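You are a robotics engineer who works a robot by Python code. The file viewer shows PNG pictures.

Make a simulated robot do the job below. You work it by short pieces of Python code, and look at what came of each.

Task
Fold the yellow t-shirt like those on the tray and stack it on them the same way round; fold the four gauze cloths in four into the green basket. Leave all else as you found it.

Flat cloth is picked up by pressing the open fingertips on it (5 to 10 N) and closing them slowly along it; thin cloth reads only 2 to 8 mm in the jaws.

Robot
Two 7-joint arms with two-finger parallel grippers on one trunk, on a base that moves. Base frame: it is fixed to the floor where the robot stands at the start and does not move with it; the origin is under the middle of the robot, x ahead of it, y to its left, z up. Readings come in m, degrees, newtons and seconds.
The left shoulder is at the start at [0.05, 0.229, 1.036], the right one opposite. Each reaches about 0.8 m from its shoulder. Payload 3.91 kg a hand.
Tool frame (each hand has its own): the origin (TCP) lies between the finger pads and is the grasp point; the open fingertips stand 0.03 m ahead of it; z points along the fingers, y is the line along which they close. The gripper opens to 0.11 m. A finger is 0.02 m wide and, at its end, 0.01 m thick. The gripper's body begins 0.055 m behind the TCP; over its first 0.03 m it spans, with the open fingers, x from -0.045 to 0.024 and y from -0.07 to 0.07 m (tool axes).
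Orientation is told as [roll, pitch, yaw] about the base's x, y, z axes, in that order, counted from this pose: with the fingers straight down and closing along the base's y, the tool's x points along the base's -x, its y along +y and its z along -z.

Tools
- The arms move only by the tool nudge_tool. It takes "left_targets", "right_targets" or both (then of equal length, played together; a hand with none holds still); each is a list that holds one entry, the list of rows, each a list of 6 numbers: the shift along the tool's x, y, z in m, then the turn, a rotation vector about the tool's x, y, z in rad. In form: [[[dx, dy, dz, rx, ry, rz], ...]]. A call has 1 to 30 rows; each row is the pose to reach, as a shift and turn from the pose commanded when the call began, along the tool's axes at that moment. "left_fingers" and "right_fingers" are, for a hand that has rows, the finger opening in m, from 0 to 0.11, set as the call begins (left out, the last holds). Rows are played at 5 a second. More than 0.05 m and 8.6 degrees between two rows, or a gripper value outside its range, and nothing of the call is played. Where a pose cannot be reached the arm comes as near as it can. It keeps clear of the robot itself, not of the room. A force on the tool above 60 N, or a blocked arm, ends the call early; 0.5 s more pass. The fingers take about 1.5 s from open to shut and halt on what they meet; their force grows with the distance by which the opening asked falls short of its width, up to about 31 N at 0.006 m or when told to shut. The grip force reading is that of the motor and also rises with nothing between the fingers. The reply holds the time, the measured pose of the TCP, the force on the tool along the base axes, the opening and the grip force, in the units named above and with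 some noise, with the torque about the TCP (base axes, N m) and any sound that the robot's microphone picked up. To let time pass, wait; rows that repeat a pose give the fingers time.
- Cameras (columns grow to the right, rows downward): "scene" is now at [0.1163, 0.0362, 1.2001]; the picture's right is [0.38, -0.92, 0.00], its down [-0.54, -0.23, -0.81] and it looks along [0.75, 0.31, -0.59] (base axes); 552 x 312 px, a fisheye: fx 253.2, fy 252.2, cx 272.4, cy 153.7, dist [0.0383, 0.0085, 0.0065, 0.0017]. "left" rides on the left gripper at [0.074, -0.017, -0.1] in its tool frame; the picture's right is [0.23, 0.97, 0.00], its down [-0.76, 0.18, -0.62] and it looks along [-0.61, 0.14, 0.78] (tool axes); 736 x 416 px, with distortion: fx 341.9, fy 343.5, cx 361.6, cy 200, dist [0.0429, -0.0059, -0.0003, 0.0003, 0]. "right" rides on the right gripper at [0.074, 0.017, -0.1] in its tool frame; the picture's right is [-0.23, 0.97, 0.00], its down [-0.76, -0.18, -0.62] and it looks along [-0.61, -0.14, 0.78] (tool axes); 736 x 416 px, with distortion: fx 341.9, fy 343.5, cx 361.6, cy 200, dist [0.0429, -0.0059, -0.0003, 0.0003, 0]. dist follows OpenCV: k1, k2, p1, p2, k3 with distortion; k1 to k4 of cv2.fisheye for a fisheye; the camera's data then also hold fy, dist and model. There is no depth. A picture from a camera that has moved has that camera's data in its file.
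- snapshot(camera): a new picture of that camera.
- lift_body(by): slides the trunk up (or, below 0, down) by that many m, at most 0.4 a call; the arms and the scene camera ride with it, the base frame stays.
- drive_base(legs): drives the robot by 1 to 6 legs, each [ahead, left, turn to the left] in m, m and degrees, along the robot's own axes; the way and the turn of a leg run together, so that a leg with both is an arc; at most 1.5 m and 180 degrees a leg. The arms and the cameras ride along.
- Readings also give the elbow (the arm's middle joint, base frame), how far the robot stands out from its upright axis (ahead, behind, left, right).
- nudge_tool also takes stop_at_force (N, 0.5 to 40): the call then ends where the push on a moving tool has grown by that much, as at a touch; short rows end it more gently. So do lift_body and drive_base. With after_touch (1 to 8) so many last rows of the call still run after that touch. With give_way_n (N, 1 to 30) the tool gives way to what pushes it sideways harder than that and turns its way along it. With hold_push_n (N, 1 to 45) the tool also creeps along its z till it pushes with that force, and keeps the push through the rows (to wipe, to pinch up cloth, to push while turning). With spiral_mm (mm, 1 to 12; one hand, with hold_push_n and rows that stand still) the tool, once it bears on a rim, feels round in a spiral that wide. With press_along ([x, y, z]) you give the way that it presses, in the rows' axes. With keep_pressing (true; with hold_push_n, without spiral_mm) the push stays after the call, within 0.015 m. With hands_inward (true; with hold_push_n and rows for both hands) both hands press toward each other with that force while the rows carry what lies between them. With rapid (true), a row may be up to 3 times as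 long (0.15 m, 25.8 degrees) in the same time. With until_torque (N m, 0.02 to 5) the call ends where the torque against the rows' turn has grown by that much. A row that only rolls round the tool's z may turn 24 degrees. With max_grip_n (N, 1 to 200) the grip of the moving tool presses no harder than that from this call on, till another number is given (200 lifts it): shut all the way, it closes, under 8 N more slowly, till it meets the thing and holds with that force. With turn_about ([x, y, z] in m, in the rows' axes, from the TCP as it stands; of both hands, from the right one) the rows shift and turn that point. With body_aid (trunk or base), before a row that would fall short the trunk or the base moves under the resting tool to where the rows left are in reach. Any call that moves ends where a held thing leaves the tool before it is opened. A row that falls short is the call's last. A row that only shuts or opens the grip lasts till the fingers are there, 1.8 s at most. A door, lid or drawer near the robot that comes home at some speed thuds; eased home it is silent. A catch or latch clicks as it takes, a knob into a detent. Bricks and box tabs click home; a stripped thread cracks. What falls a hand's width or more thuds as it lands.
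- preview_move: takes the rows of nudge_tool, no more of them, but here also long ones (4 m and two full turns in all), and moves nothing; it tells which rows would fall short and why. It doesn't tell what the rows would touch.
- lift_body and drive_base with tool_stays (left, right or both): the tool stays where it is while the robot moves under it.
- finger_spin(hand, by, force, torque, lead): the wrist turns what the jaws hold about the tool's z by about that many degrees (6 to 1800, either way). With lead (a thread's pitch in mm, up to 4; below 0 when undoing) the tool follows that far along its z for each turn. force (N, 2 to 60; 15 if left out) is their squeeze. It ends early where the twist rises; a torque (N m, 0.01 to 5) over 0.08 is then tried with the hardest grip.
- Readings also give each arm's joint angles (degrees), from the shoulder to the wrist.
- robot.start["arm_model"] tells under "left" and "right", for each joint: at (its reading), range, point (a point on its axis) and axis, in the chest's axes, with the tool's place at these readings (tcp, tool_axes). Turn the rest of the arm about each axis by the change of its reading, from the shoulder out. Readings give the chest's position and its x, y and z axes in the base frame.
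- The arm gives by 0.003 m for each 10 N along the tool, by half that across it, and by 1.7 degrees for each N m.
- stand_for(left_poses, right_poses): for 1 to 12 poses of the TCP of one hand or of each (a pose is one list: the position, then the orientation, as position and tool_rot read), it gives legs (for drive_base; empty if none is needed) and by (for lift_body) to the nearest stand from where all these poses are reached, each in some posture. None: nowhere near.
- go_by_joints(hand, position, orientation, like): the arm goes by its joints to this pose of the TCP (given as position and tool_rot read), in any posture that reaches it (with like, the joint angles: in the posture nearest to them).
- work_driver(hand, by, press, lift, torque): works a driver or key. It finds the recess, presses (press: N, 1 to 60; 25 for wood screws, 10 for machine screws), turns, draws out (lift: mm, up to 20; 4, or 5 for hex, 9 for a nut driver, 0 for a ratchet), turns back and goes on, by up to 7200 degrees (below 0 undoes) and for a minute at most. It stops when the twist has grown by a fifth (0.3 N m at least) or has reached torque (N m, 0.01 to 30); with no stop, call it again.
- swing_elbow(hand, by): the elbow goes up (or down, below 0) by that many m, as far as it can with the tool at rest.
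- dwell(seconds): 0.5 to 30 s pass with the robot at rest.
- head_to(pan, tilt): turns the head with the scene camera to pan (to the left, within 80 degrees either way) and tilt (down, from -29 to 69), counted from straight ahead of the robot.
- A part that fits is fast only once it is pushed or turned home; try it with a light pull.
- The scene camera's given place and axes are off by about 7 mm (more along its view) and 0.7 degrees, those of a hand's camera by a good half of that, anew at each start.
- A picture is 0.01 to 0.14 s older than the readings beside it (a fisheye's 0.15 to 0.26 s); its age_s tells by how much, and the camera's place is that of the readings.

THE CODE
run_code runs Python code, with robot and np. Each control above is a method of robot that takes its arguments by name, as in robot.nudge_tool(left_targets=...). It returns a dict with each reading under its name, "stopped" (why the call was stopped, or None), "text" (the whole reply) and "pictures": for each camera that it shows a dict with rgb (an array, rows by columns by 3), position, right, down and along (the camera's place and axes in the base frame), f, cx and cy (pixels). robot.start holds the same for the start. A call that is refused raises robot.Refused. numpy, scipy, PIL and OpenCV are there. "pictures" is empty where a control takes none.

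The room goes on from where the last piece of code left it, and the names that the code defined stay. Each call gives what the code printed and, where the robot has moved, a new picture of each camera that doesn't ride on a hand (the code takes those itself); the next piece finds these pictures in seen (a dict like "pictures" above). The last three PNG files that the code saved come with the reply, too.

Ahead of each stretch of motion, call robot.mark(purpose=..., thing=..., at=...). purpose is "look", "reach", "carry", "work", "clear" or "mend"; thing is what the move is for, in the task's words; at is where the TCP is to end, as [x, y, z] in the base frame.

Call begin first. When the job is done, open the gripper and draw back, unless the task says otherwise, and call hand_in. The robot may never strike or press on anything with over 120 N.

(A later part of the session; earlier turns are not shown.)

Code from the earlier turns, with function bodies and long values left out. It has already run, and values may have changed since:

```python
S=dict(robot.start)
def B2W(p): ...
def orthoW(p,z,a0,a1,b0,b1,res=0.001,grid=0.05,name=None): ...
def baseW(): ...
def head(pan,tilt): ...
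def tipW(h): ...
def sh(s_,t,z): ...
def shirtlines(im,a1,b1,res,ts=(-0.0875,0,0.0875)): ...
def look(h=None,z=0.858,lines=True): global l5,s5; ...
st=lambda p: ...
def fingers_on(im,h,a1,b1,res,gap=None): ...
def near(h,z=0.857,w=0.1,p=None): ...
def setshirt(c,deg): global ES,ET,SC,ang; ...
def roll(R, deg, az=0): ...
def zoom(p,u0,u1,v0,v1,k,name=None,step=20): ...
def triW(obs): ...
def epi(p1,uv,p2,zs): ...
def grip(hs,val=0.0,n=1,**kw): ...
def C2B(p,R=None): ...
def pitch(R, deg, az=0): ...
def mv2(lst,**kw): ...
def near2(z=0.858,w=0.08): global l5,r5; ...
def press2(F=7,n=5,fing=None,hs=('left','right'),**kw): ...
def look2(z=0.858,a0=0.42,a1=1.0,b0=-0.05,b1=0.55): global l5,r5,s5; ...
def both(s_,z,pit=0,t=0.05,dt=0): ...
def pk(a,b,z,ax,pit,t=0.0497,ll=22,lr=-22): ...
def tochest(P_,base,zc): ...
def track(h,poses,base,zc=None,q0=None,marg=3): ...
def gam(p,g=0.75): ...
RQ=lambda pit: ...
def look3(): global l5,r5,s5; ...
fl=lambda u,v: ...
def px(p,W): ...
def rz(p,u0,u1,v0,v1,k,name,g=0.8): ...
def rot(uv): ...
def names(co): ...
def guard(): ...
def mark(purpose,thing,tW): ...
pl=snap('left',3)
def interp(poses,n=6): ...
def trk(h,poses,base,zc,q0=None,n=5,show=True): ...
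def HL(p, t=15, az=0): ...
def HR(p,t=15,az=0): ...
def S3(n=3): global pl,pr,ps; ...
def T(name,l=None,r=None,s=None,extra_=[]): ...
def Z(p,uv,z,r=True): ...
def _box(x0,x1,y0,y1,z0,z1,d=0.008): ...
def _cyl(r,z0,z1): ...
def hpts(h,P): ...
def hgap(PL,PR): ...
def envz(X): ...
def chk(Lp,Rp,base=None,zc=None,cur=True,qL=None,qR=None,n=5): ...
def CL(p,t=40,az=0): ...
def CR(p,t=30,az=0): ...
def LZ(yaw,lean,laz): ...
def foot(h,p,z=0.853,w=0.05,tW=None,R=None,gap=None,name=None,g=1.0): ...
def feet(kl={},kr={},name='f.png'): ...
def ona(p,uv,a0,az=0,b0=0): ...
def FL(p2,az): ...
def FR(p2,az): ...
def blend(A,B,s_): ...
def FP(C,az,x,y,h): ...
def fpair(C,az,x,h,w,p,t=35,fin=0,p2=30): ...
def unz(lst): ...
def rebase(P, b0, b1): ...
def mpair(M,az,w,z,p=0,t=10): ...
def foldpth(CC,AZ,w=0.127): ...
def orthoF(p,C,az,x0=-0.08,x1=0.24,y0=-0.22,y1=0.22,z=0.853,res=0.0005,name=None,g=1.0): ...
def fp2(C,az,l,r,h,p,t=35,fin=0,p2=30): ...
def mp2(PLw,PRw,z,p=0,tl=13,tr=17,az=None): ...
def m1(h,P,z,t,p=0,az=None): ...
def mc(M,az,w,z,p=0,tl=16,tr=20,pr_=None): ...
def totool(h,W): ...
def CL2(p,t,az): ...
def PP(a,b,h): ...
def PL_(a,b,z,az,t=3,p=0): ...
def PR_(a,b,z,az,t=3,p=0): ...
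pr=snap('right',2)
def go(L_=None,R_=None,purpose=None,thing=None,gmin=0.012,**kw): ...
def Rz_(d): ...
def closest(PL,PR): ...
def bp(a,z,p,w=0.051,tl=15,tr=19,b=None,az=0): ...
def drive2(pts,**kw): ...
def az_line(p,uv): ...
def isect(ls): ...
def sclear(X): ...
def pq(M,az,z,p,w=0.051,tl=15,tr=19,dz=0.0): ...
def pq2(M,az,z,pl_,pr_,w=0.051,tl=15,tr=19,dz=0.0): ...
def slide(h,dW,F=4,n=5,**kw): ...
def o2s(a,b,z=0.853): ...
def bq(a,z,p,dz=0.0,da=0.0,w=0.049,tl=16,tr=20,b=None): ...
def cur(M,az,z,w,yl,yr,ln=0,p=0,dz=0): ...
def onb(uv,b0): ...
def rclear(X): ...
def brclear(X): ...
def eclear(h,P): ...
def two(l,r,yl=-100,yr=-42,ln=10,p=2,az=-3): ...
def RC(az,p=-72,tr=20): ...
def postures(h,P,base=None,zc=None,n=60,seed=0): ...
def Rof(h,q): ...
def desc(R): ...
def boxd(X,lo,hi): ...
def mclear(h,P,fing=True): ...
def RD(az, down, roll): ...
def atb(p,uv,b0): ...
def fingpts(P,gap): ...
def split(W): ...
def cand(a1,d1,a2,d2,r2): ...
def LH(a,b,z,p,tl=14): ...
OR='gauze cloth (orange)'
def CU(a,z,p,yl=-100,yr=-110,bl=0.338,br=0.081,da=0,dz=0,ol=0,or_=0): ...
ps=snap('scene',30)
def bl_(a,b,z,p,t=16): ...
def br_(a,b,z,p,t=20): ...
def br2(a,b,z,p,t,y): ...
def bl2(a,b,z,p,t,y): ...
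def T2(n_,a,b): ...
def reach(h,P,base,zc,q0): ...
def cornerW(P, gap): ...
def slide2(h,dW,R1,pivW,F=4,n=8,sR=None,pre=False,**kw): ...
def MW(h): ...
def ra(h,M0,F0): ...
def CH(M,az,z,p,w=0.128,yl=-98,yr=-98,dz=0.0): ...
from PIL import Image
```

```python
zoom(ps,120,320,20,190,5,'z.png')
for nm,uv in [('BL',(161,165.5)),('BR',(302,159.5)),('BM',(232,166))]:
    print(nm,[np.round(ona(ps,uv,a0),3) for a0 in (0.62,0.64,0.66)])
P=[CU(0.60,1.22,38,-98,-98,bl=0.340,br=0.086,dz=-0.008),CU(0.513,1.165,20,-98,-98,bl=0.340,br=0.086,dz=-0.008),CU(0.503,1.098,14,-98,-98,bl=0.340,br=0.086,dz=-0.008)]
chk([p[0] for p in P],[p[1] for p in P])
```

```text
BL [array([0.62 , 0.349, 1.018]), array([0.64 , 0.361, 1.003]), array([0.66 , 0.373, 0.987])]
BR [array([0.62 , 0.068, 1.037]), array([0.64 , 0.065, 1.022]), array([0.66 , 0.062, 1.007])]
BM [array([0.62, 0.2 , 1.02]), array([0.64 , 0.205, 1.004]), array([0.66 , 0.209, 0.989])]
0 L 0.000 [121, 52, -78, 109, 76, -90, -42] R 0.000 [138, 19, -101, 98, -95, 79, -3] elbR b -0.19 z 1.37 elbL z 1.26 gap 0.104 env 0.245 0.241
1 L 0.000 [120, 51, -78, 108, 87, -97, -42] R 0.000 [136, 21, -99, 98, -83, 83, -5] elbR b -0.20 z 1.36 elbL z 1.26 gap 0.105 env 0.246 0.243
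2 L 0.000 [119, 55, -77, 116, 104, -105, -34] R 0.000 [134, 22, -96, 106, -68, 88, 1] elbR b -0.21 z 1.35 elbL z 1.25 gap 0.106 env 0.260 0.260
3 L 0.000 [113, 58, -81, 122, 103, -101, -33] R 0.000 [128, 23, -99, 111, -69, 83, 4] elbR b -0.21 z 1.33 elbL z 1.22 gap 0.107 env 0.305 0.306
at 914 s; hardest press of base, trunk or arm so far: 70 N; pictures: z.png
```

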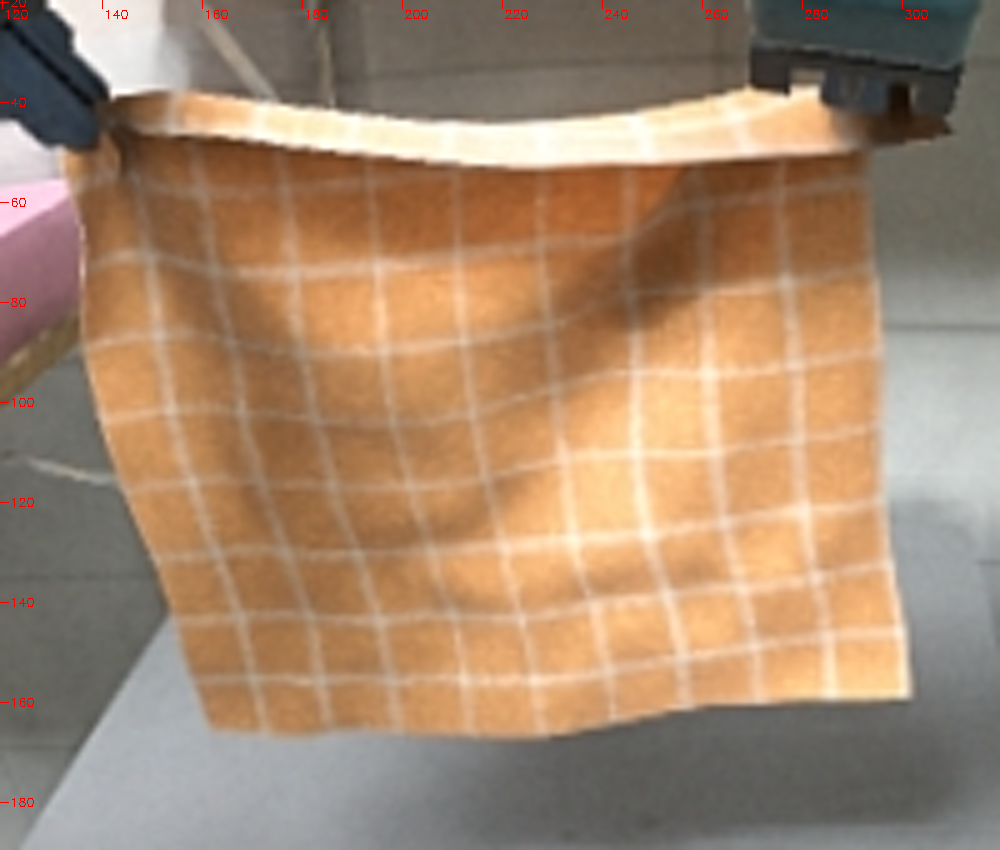

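```python
def CO(a,z,p,dz=-0.008,da=0,yl=-98,yr=-98,bl=0.340,br=0.084): return CU(a,z,p,yl,yr,bl=bl,br=br,da=da,dz=dz)
P=[CO(0.585,1.22,38),CO(0.510,1.16,20),CO(0.500,1.085,14)]
ok=go([p[0] for p in P],[p[1] for p in P],'work',OR,v=0.14,w=32)
head(0,45)
S3(3)
zoom(ps,90,350,0,230,4,'z.png')
Image.fromarray(np.clip(pl['rgb'],0,255).astype('uint8')).save('l.png')
Image.fromarray(np.clip(pr['rgb'],0,255).astype('uint8')).save('r.png')
```

```text
min gap 0.105 env 0.241 elbR b -0.21
preview 10 rows: every row is in reach
  > left joints allow a turn about the tool's z of: [140.0, -200.0]
  > right joints allow a turn about the tool's z of: [210.0, -180.0]
  > hardest press of base, trunk or arm so far: 70 N
  > stops so far: 2
  left [0.3898, 0.4542, 1.1188] [13.9, 2.0, -82.9] F [-0.3, 1.0, 0.1] gap 0.002 11.7 q [110.3, 58.1, -80.6, 123.8, 101.1, -100.2, -31.7]
  right [0.455, 0.2068, 1.1105] [13.7, 2.1, -83.0] F [0.0, 0.9, 0.5] gap 0.0017 11.6 q [127.1, 23.4, -100.2, 113.1, -70.5, 81.3, 5.1]
  t 917.5 base [0.0824, 0.1419, 15.4] chest [0.0816, 0.143, 1.1495]
at 919 s; hardest press of base, trunk or arm so far: 70 N; pictures: scene, z.png, l.png, r.png
```

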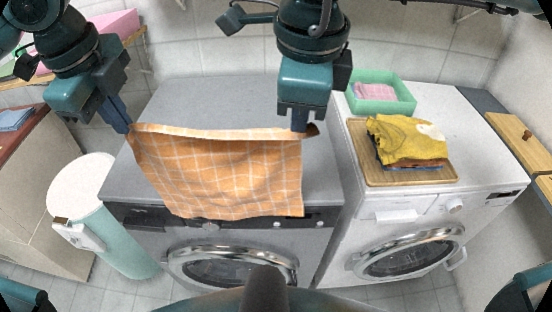

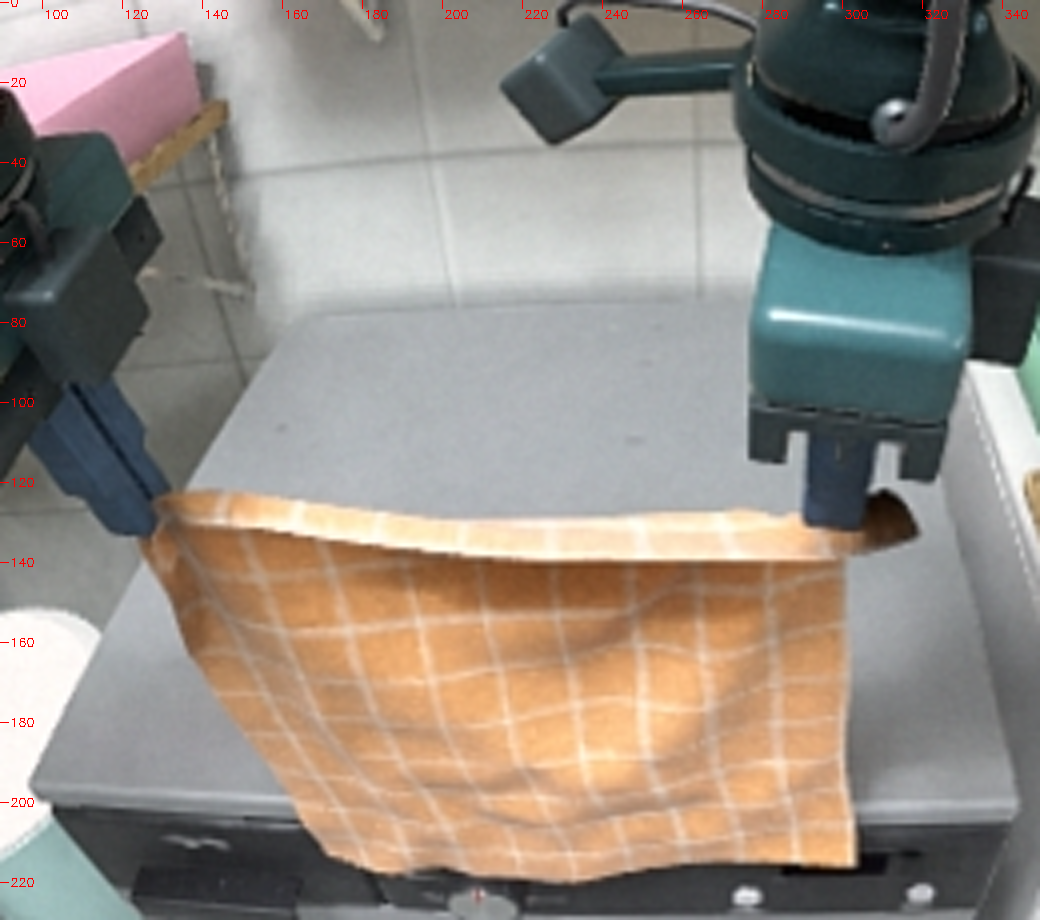

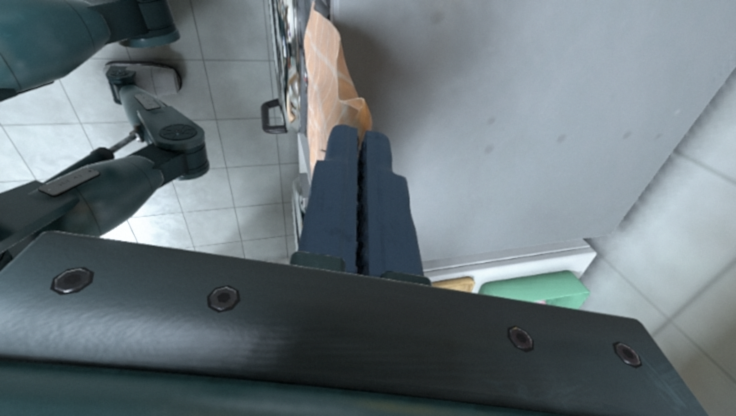

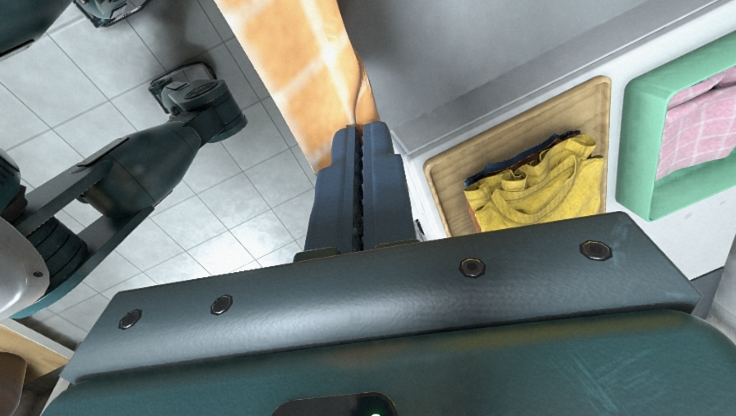

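```python
P=[CO(0.545,1.082,14),CO(0.59,1.058,15),CO(0.645,1.024,15),CO(0.700,0.982,14)]
ok=go([p[0] for p in P],[p[1] for p in P],'work',OR,v=0.12,w=32)
S3(4)
zoom(ps,130,350,60,230,5,'z.png')
orthoW(ps,0.852,0.48,0.78,0.0,0.44,0.0005,0.05,'o.png')
Image.fromarray(np.clip(pl['rgb'],0,255).astype('uint8')).save('l.png')
```

```text
min gap 0.109 env 0.178 elbR b -0.21
preview 11 rows: every row is in reach
  > left joints allow a turn about the tool's z of: [110.0, -230.0]
  > right joints allow a turn about the tool's z of: [210.0, -140.0]
  > hardest press of base, trunk or arm so far: 70 N
  > stops so far: 2
  left [0.583, 0.505, 1.0145] [13.8, 2.1, -82.9] F [-0.3, 0.9, 0.3] gap 0.002 11.6 q [95.7, 38.6, -89.9, 82.0, 84.3, -84.2, -54.9]
  right [0.6484, 0.2587, 1.0081] [14.3, 1.6, -82.9] F [-0.3, 1.1, 0.6] gap 0.0017 11.5 q [106.2, 11.7, -108.3, 71.6, -82.6, 74.1, -23.0]
  t 921.3 base [0.0824, 0.1419, 15.4] chest [0.0816, 0.1431, 1.1496]
at 922 s; hardest press of base, trunk or arm so far: 70 N; pictures: scene, z.png, o.png, l.png
```

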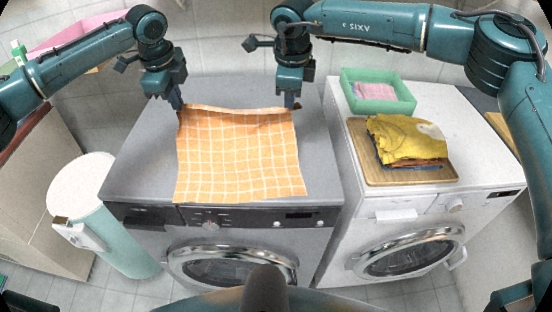

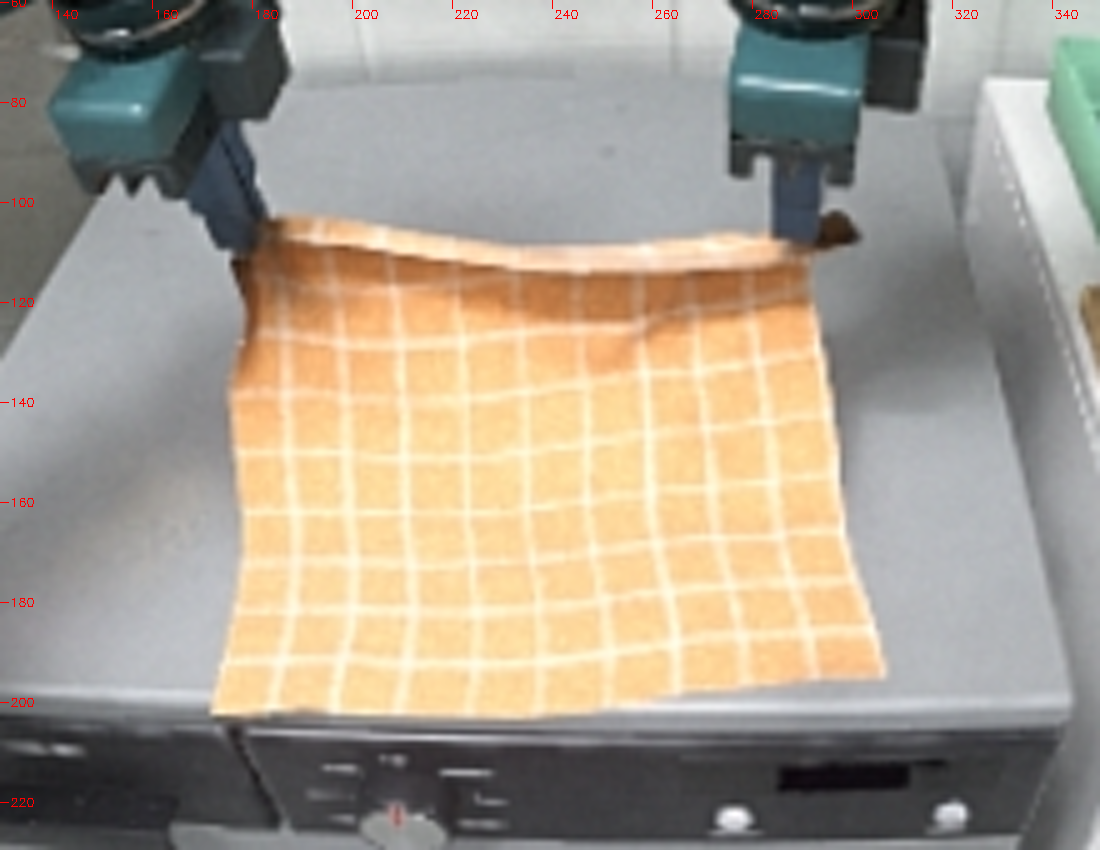

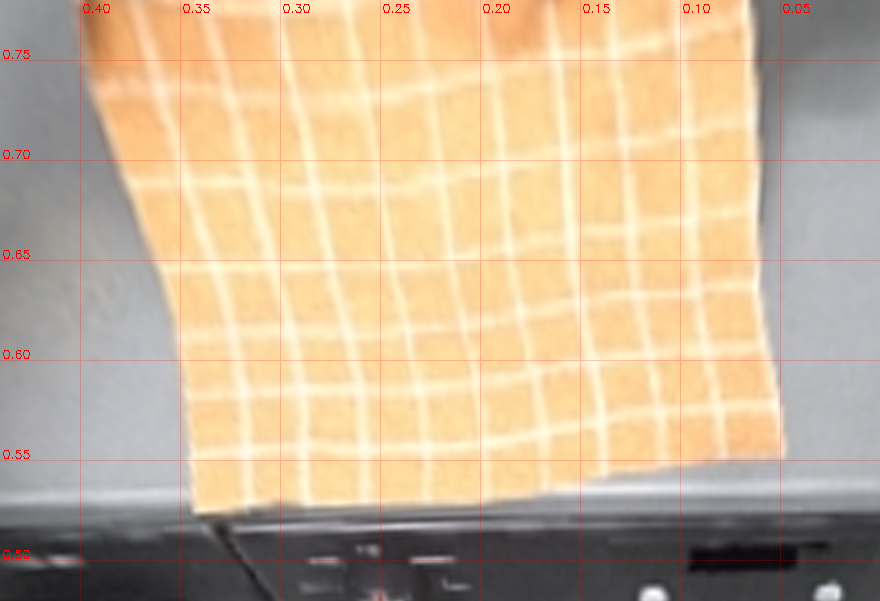

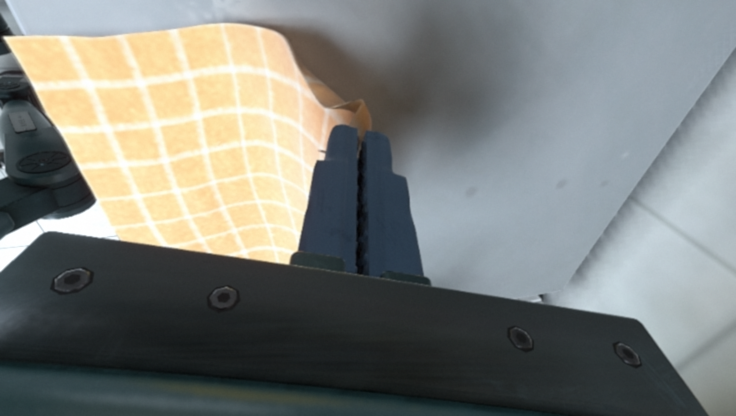

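```python
P=[CO(0.645,1.036,15,dz=-0.012),CO(0.575,1.088,15,dz=-0.014),CO(0.495,1.116,14,dz=-0.016),CO(0.492,1.083,14,dz=-0.016)]
ok=go([p[0] for p in P],[p[1] for p in P],'mend',OR,v=0.14,w=32)
S3(3)
zoom(ps,100,350,80,240,4,'z.png')
Image.fromarray(np.clip(pl['rgb'],0,255).astype('uint8')).save('l.png')
```

```text
min gap 0.106 env 0.178 elbR b -0.21
preview 12 rows: every row is in reach
  > left joints allow a turn about the tool's z of: [140.0, -200.0]
  > right joints allow a turn about the tool's z of: [200.0, -180.0]
  > hardest press of base, trunk or arm so far: 70 N
  > stops so far: 2
  left [0.3813, 0.4537, 1.1212] [13.9, 1.7, -83.1] F [-0.1, 1.0, 0.5] gap 0.0017 11.0 q [111.7, 59.2, -81.2, 125.1, 102.5, -99.9, -31.4]
  right [0.4483, 0.2044, 1.1041] [13.5, 2.1, -83.0] F [-0.1, 1.2, 0.7] gap 0.0017 11.6 q [126.8, 23.6, -100.2, 114.9, -70.8, 80.8, 6.6]
  t 924.3 base [0.0824, 0.1419, 15.4] chest [0.0817, 0.1431, 1.1497]
at 925 s; hardest press of base, trunk or arm so far: 70 N; pictures: scene, z.png, l.png
```

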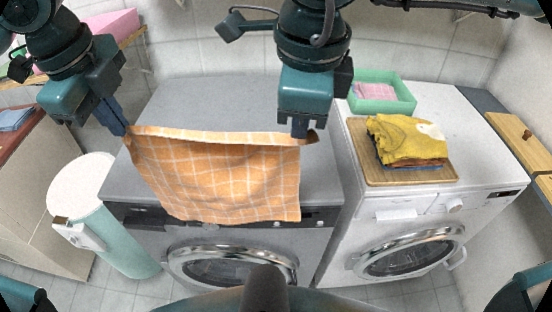

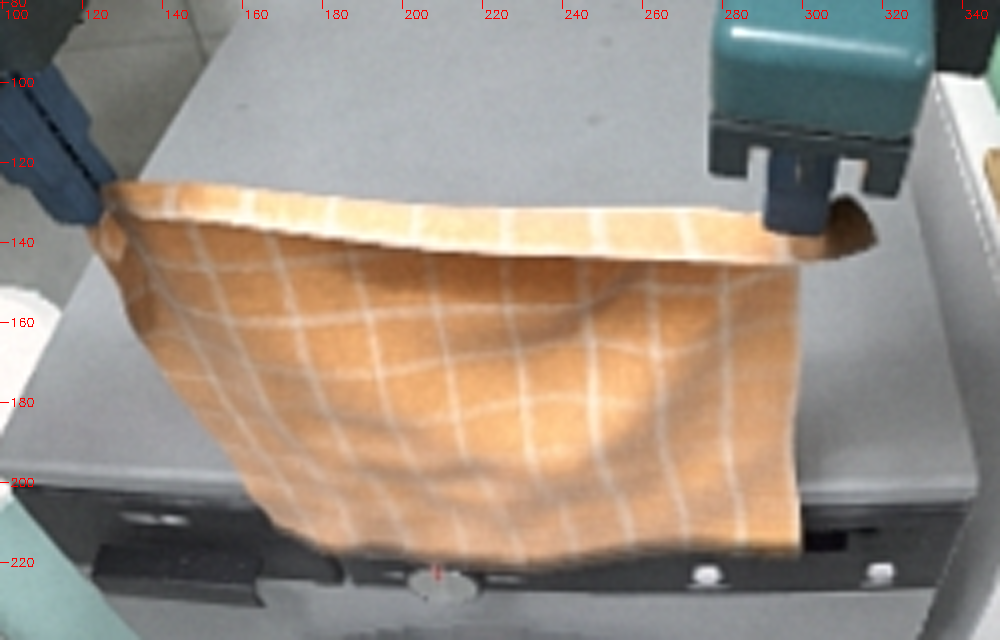

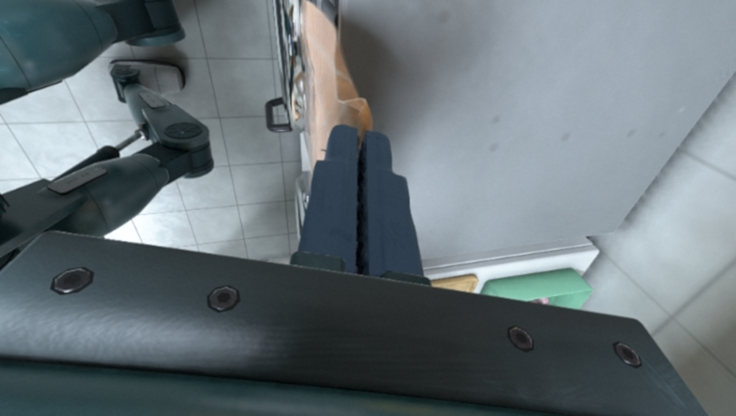

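```python
P=[CO(0.54,1.072,14,dz=-0.016,da=-0.004),CO(0.585,1.044,15,dz=-0.016,da=-0.008),CO(0.63,1.008,15,dz=-0.016,da=-0.012),CO(0.668,0.975,14,dz=-0.016,da=-0.014)]
ok=go([p[0] for p in P],[p[1] for p in P],'work',OR,v=0.12,w=32)
S3(4)
zoom(ps,130,350,60,230,5,'z.png')
orthoW(ps,0.852,0.48,0.78,0.0,0.44,0.0005,0.05,'o.png')
Image.fromarray(np.clip(pl['rgb'],0,255).astype('uint8')).save('l.png')
```

```text
min gap 0.108 env 0.180 elbR b -0.21
preview 11 rows: every row is in reach
  > left joints allow a turn about the tool's z of: [120.0, -220.0]
  > right joints allow a turn about the tool's z of: [190.0, -150.0]
  > hardest press of base, trunk or arm so far: 70 N
  > stops so far: 2
  left [0.5588, 0.5, 1.0108] [13.9, 2.1, -82.9] F [-0.9, 0.8, 0.4] gap 0.0017 11.5 q [96.1, 42.4, -90.5, 89.6, 84.1, -84.0, -51.1]
  right [0.6104, 0.2489, 0.9972] [14.0, 1.8, -83.0] F [0.1, 0.7, 0.8] gap 0.0017 11.6 q [108.6, 15.0, -110.4, 83.3, -83.3, 71.7, -14.9]
  t 928.8 base [0.0824, 0.1419, 15.4] chest [0.0816, 0.1431, 1.1493]
at 929 s; hardest press of base, trunk or arm so far: 70 N; pictures: scene, z.png, o.png, l.png
```

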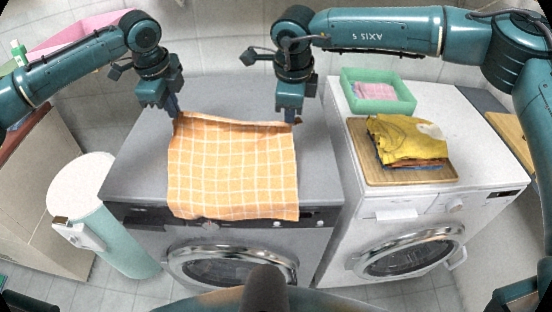

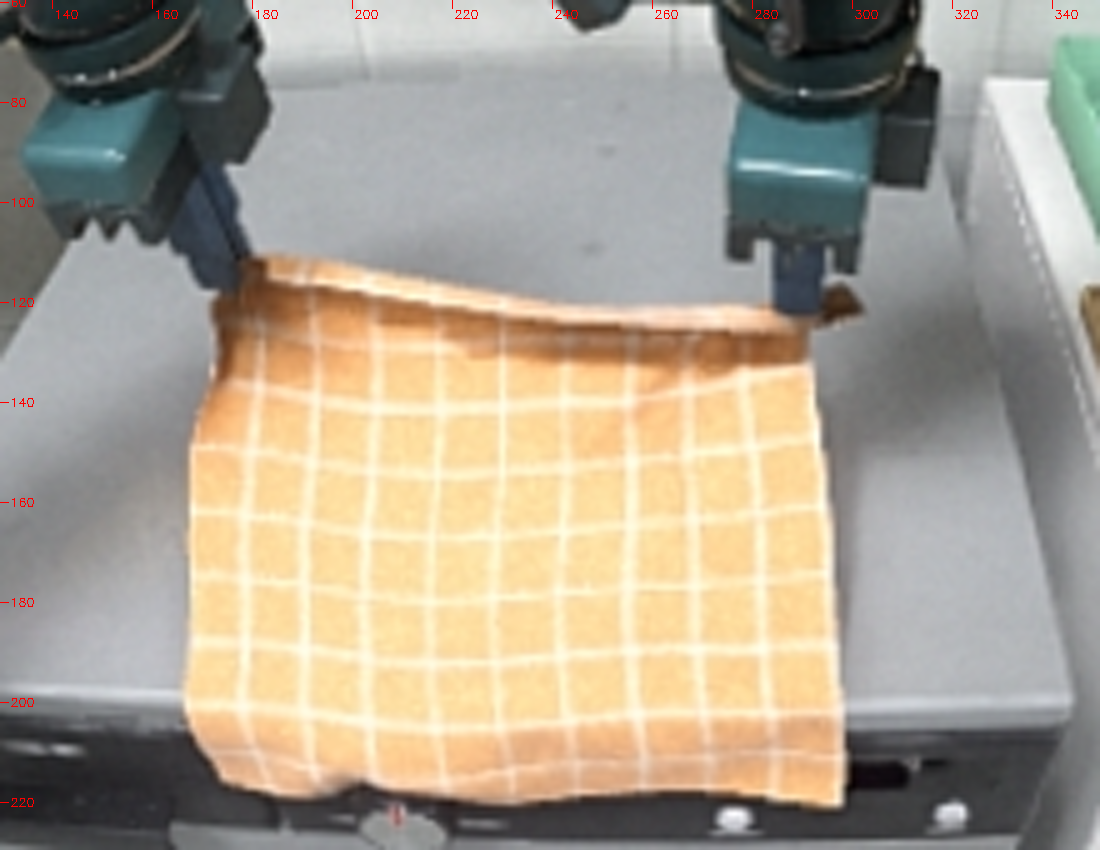

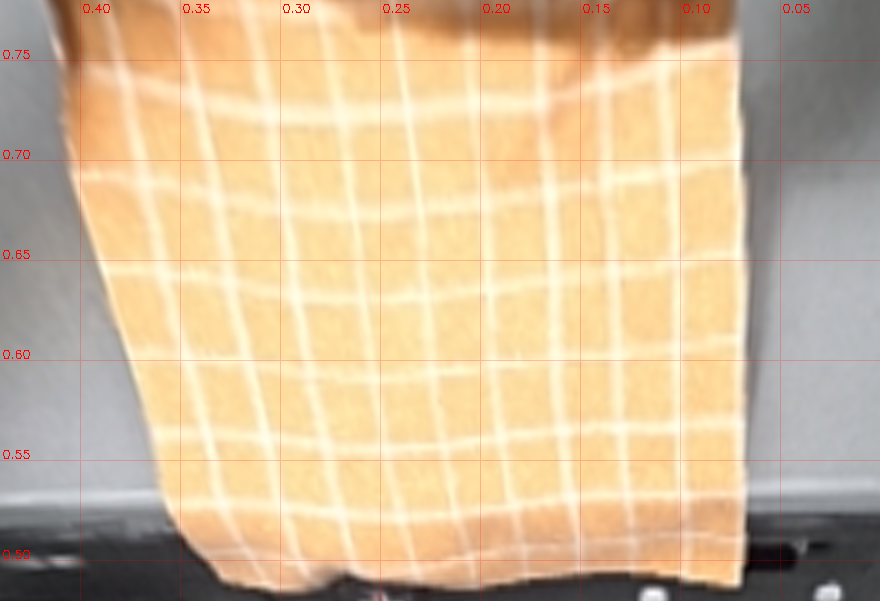

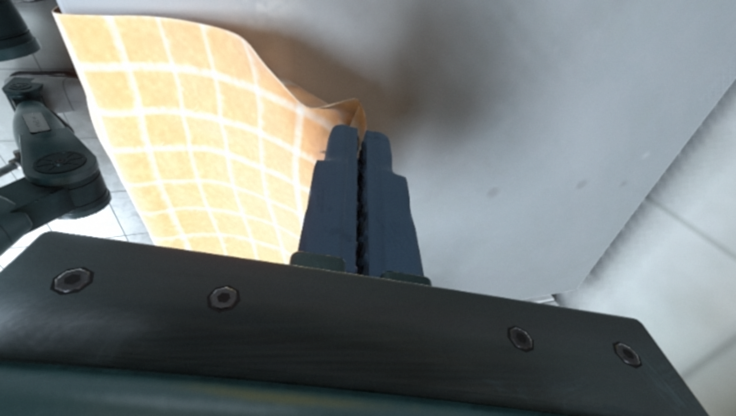

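```python
P=[CO(0.711,0.946,13,dz=-0.011,da=-0.010)]
ok=go([p[0] for p in P],[p[1] for p in P],'work',OR,v=0.08,w=32)
S3(4)
zoom(ps,130,350,60,230,5,'z.png')
orthoW(ps,0.852,0.48,0.78,0.0,0.44,0.0005,0.05,'o.png')
Image.fromarray(np.clip(pl['rgb'],0,255).astype('uint8')).save('l.png')
```

```text
min gap 0.108 env 0.155 elbR b -0.17
preview 5 rows: every row is in reach
  > left joints allow a turn about the tool's z of: [110.0, -230.0]
  > right joints allow a turn about the tool's z of: [200.0, -140.0]
  > hardest press of base, trunk or arm so far: 70 N
  > stops so far: 2
  left [0.599, 0.5094, 0.9809] [12.7, 1.9, -82.9] F [-0.4, 1.0, 0.2] gap 0.0017 11.2 q [92.4, 35.9, -90.8, 76.3, 83.4, -81.3, -57.6]
  right [0.6546, 0.26, 0.9694] [12.9, 1.6, -83.1] F [0.1, 0.5, 0.5] gap 0.0017 11.8 q [102.7, 10.4, -110.5, 68.7, -82.8, 71.0, -24.2]
  t 930.4 base [0.0824, 0.1419, 15.4] chest [0.0815, 0.1431, 1.1493]
at 931 s; hardest press of base, trunk or arm so far: 70 N; pictures: scene, z.png, o.png, l.png
```

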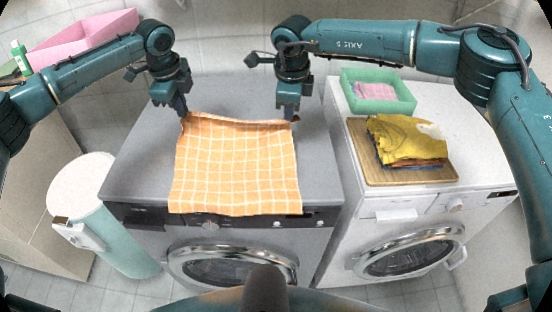

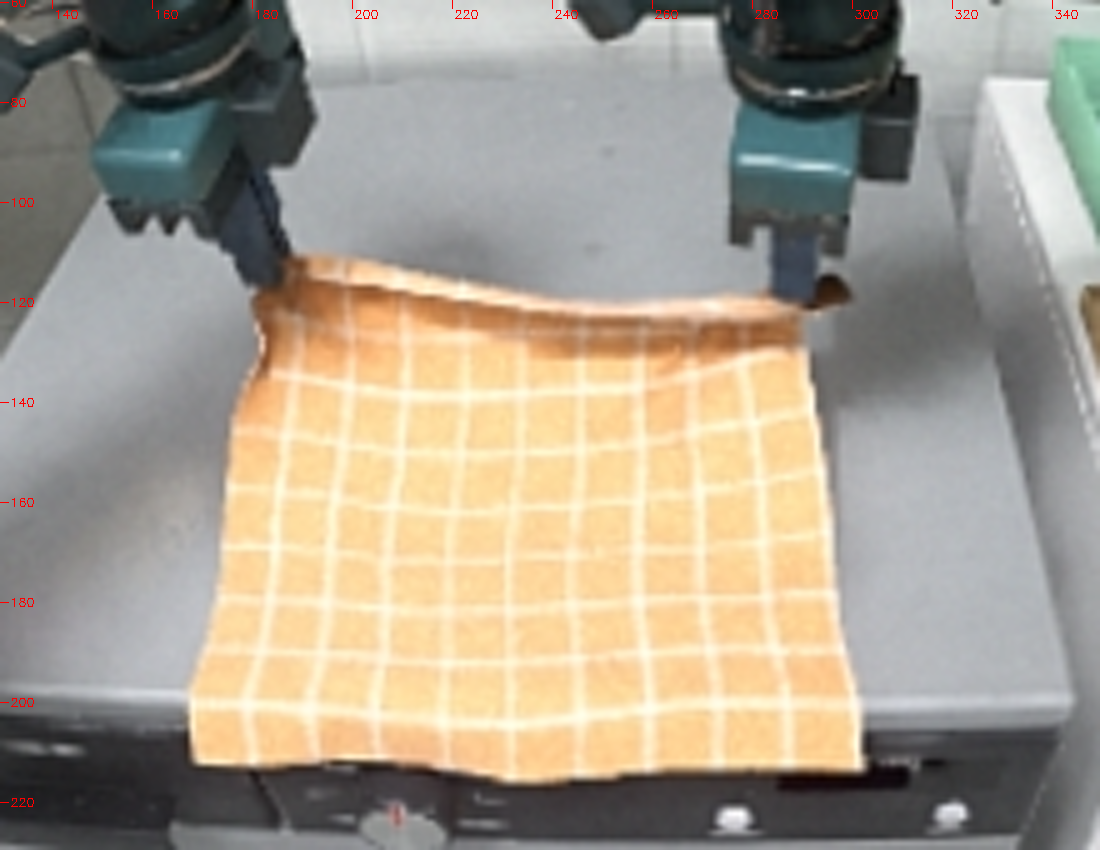

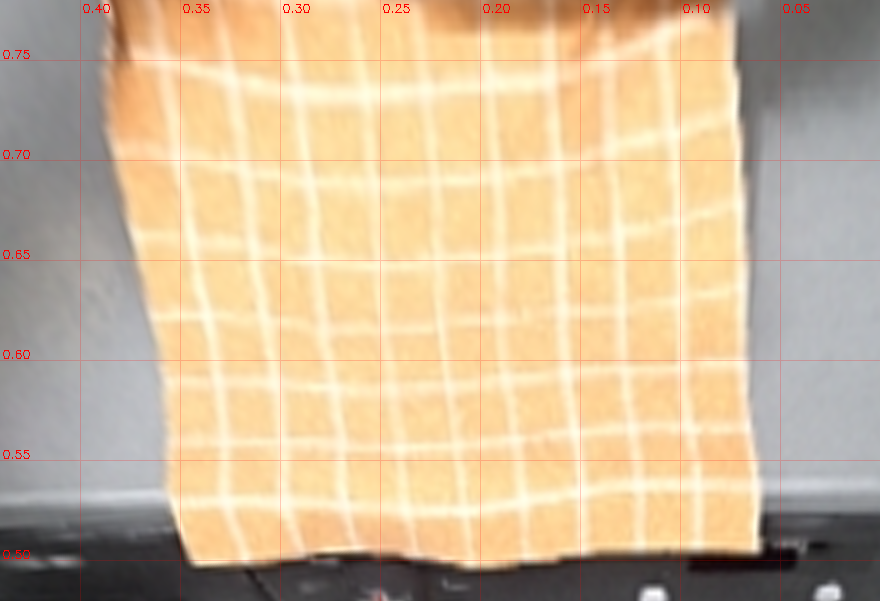

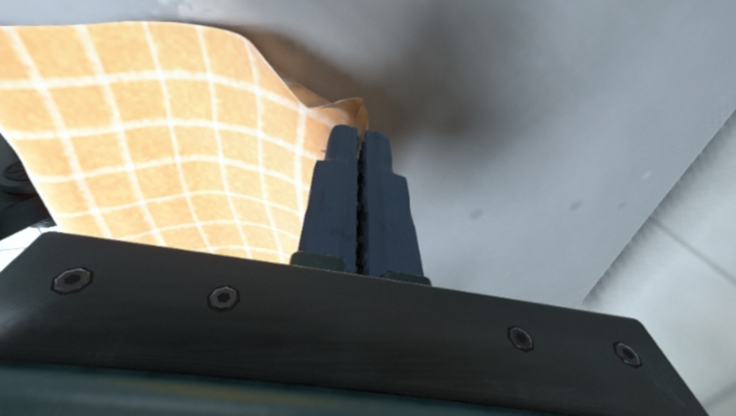

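```python
P=[CO(0.703,0.928,11,dz=-0.010,da=-0.010),CO(0.652,0.926,6,dz=-0.012,da=0.0),CO(0.602,0.909,2,dz=-0.010,da=0.008),CO(0.568,0.885,0,dz=-0.005,da=0.012)]
ok=go([p[0] for p in P],[p[1] for p in P],'work',OR,v=0.12,w=32)
S3(4)
zoom(ps,130,350,100,240,5,'z.png')
Image.fromarray(np.clip(pl['rgb'],0,255).astype('uint8')).save('l.png')
Image.fromarray(np.clip(pr['rgb'],0,255).astype('uint8')).save('r.png')
```

```text
min gap 0.107 env 0.117 elbR b -0.18
preview 9 rows: every row is in reach
  > left joints allow a turn about the tool's z of: [120.0, -210.0]
  > right joints allow a turn about the tool's z of: [200.0, -160.0]
  > hardest press of base, trunk or arm so far: 70 N
  > stops so far: 2
  left [0.4563, 0.4722, 0.9177] [-0.1, -0.2, -83.2] F [-0.4, 1.1, 0.2] gap 0.0017 11.9 q [87.8, 49.9, -95.0, 105.4, 87.1, -83.8, -43.0]
  right [0.5335, 0.2268, 0.912] [-0.2, 0.1, -83.0] F [0.0, 0.9, 0.7] gap 0.0017 12.0 q [100.5, 17.2, -112.4, 92.0, -79.9, 70.6, -10.4]
  t 933.3 base [0.0824, 0.1419, 15.4] chest [0.0817, 0.1427, 1.1505]
at 934 s; hardest press of base, trunk or arm so far: 70 N; pictures: scene, z.png, l.png, r.png
```

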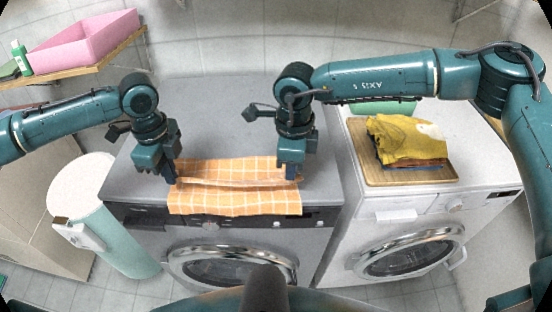

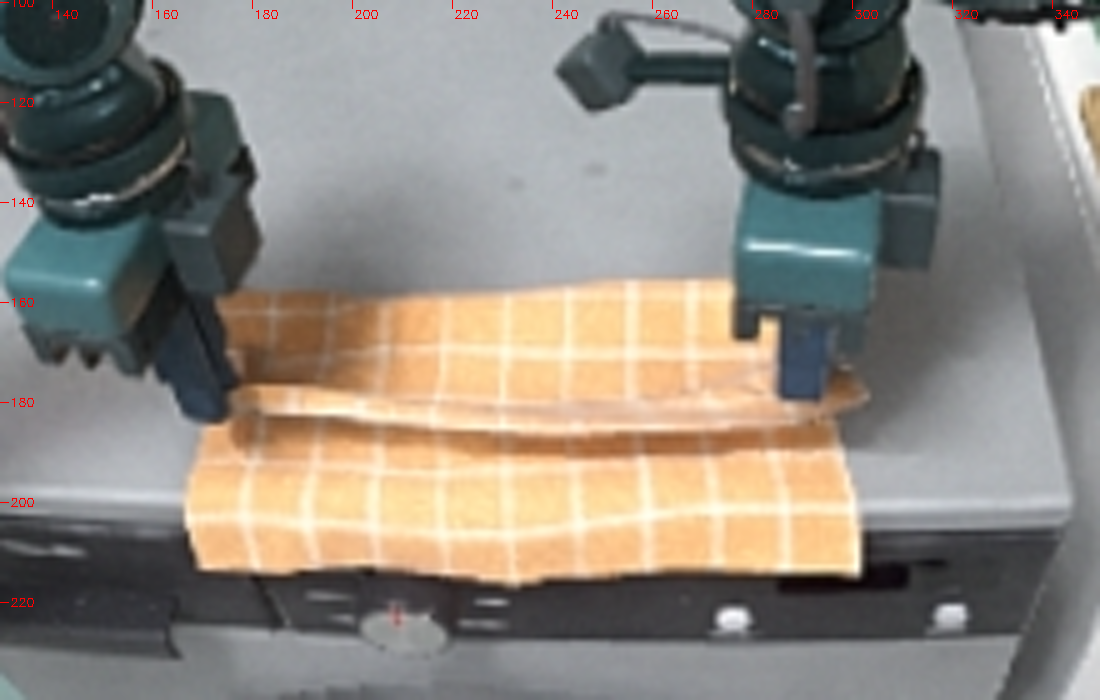

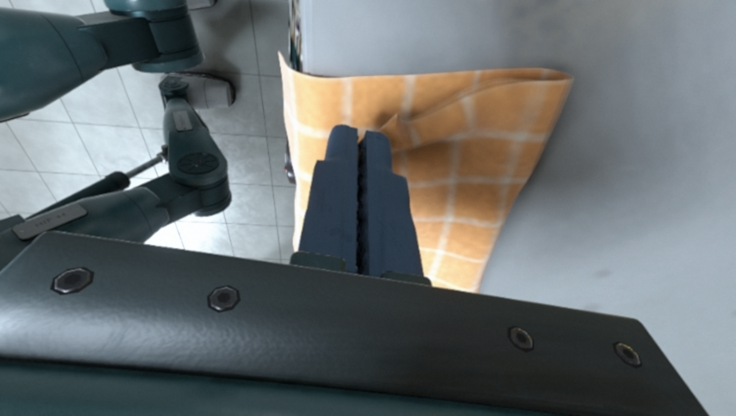

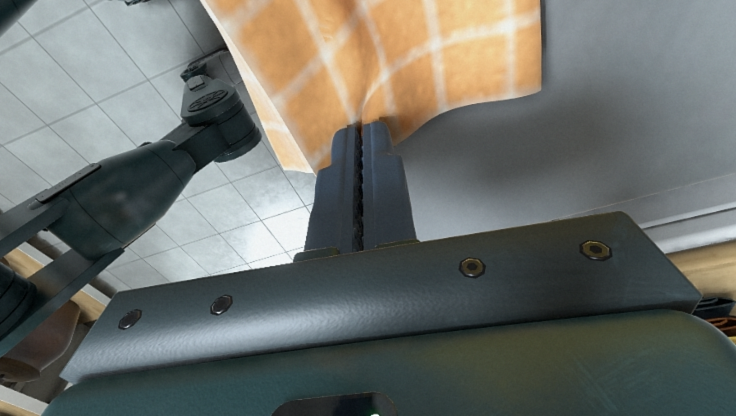

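```python
def zz(x,y,u0=130,v0=100,k=5): return (u0+x/k,v0+y/k)
for nm,xy,z in [('l8L',(200,462),0.852),('l8M',(510,470),0.852),('l8R',(840,452),0.852),('foldL',(230,293),0.858),('foldM',(500,289),0.858),('foldR',(725,279),0.858),('l4?L',(270,316),0.862),('l3M',(510,352),0.858),('l3R',(690,355),0.858)]:
    print(nm,np.round(Z(ps,zz(*xy),z),3))
print('left cam fold corner',Z(pl,(573,77),0.857),'bottom edge l8',Z(pl,(347,78),0.852),'l7',Z(pl,(410,76),0.852),'l6',Z(pl,(475,71),0.852), 'l5',Z(pl,(545,70),0.853))
print('right cam fold corner',Z(pr,(540,92),0.857))
rz(pl,260,600,30,300,3,'l.png')
rz(pr,200,600,0,220,3,'r.png')
```

```text
l8L [ 0.407 -0.72   0.852]
l8M [ 0.447 -0.453  0.852]
l8R [ 0.461 -0.242  0.852]
foldL [ 0.319 -0.591  0.858]
foldM [ 0.354 -0.394  0.858]
foldR [ 0.371 -0.264  0.858]
l4?L [ 0.336 -0.562  0.862]
l3M [ 0.384 -0.406  0.858]
l3R [ 0.402 -0.298  0.858]
left cam fold corner [0.4072 0.1194 0.857 ] bottom edge l8 [0.6044 0.1278 0.852 ] l7 [0.5477 0.1192 0.852 ] l6 [0.4881 0.1057 0.852 ] l5 [0.4253 0.1014 0.853 ]
right cam fold corner [ 0.3842 -0.0339  0.857 ]
at 934 s; hardest press of base, trunk or arm so far: 70 N; pictures: l.png, r.png
```

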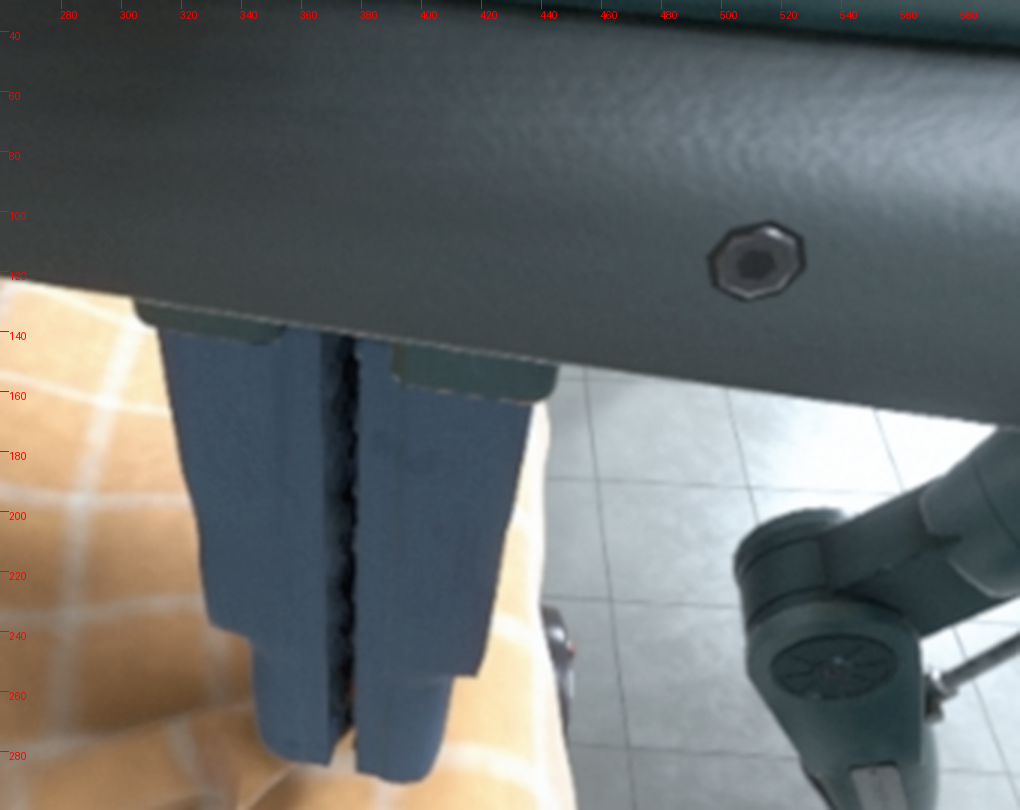

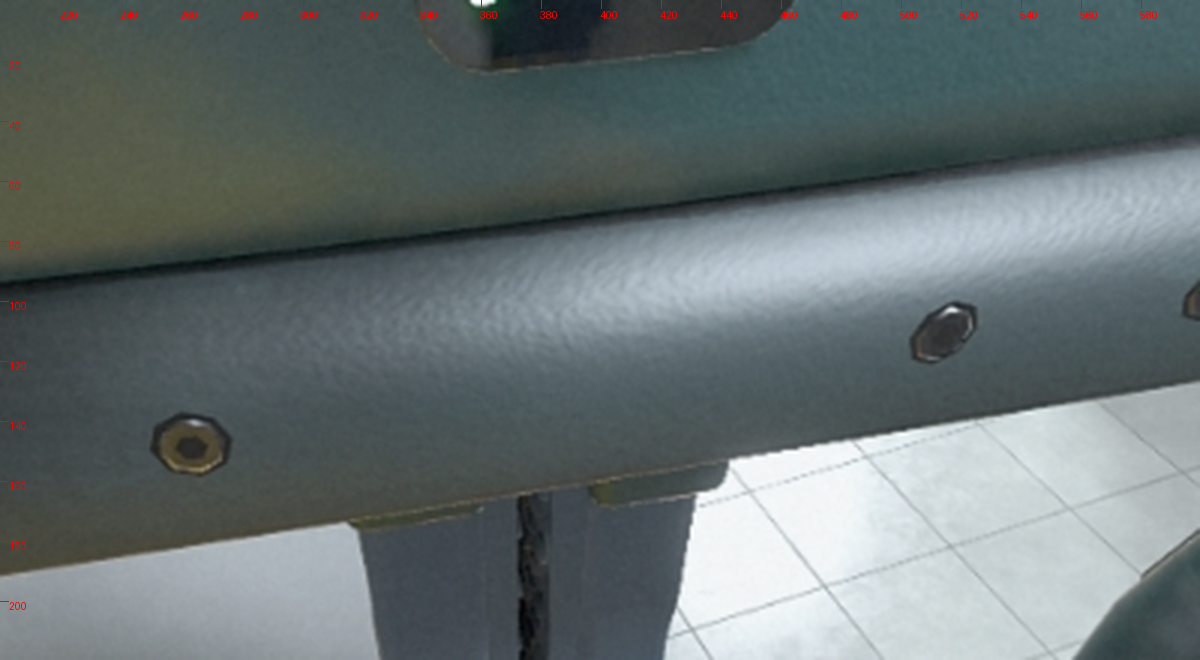

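```python
for nm,xy,z in [('l8L',(200,462),0.852),('l8M',(510,470),0.852),('l8R',(840,452),0.852),('foldL',(230,293),0.858),('foldM',(500,289),0.858),('foldR',(725,279),0.858),('l4?L',(270,316),0.862),('l3M',(510,352),0.858),('l3R',(690,355),0.858)]:
    print(nm,np.round(Z(ps,zz(*xy),z,False),3))
print('left cam fold corner',Z(pl,(573,77),0.857,False),'bottom edge l8',Z(pl,(347,78),0.852,False),'l7',Z(pl,(410,76),0.852,False),'l6',Z(pl,(475,71),0.852,False), 'l5',Z(pl,(545,70),0.853,False))
print('right cam fold corner',Z(pr,(540,92),0.857,False))
rz(pl,130,470,120,390,3,'l.png')
rz(pr,130,540,190,416,3,'r.png')
```

```text
l8L [0.551 0.355 0.852]
l8M [0.553 0.21  0.852]
l8R [0.565 0.066 0.852]
foldL [0.652 0.367 0.858]
foldM [0.657 0.227 0.858]
foldR [0.665 0.117 0.858]
l4?L [0.633 0.339 0.862]
l3M [0.616 0.217 0.858]
l3R [0.616 0.133 0.858]
left cam fold corner [0.6566 0.3682 0.857 ] bottom edge l8 [0.5529 0.3575 0.852 ] l7 [0.5829 0.3611 0.852 ] l6 [0.613  0.3659 0.852 ] l5 [0.6448 0.3692 0.853 ]
right cam fold corner [0.6552 0.0667 0.857 ]
at 934 s; hardest press of base, trunk or arm so far: 70 N; pictures: l.png, r.png
```

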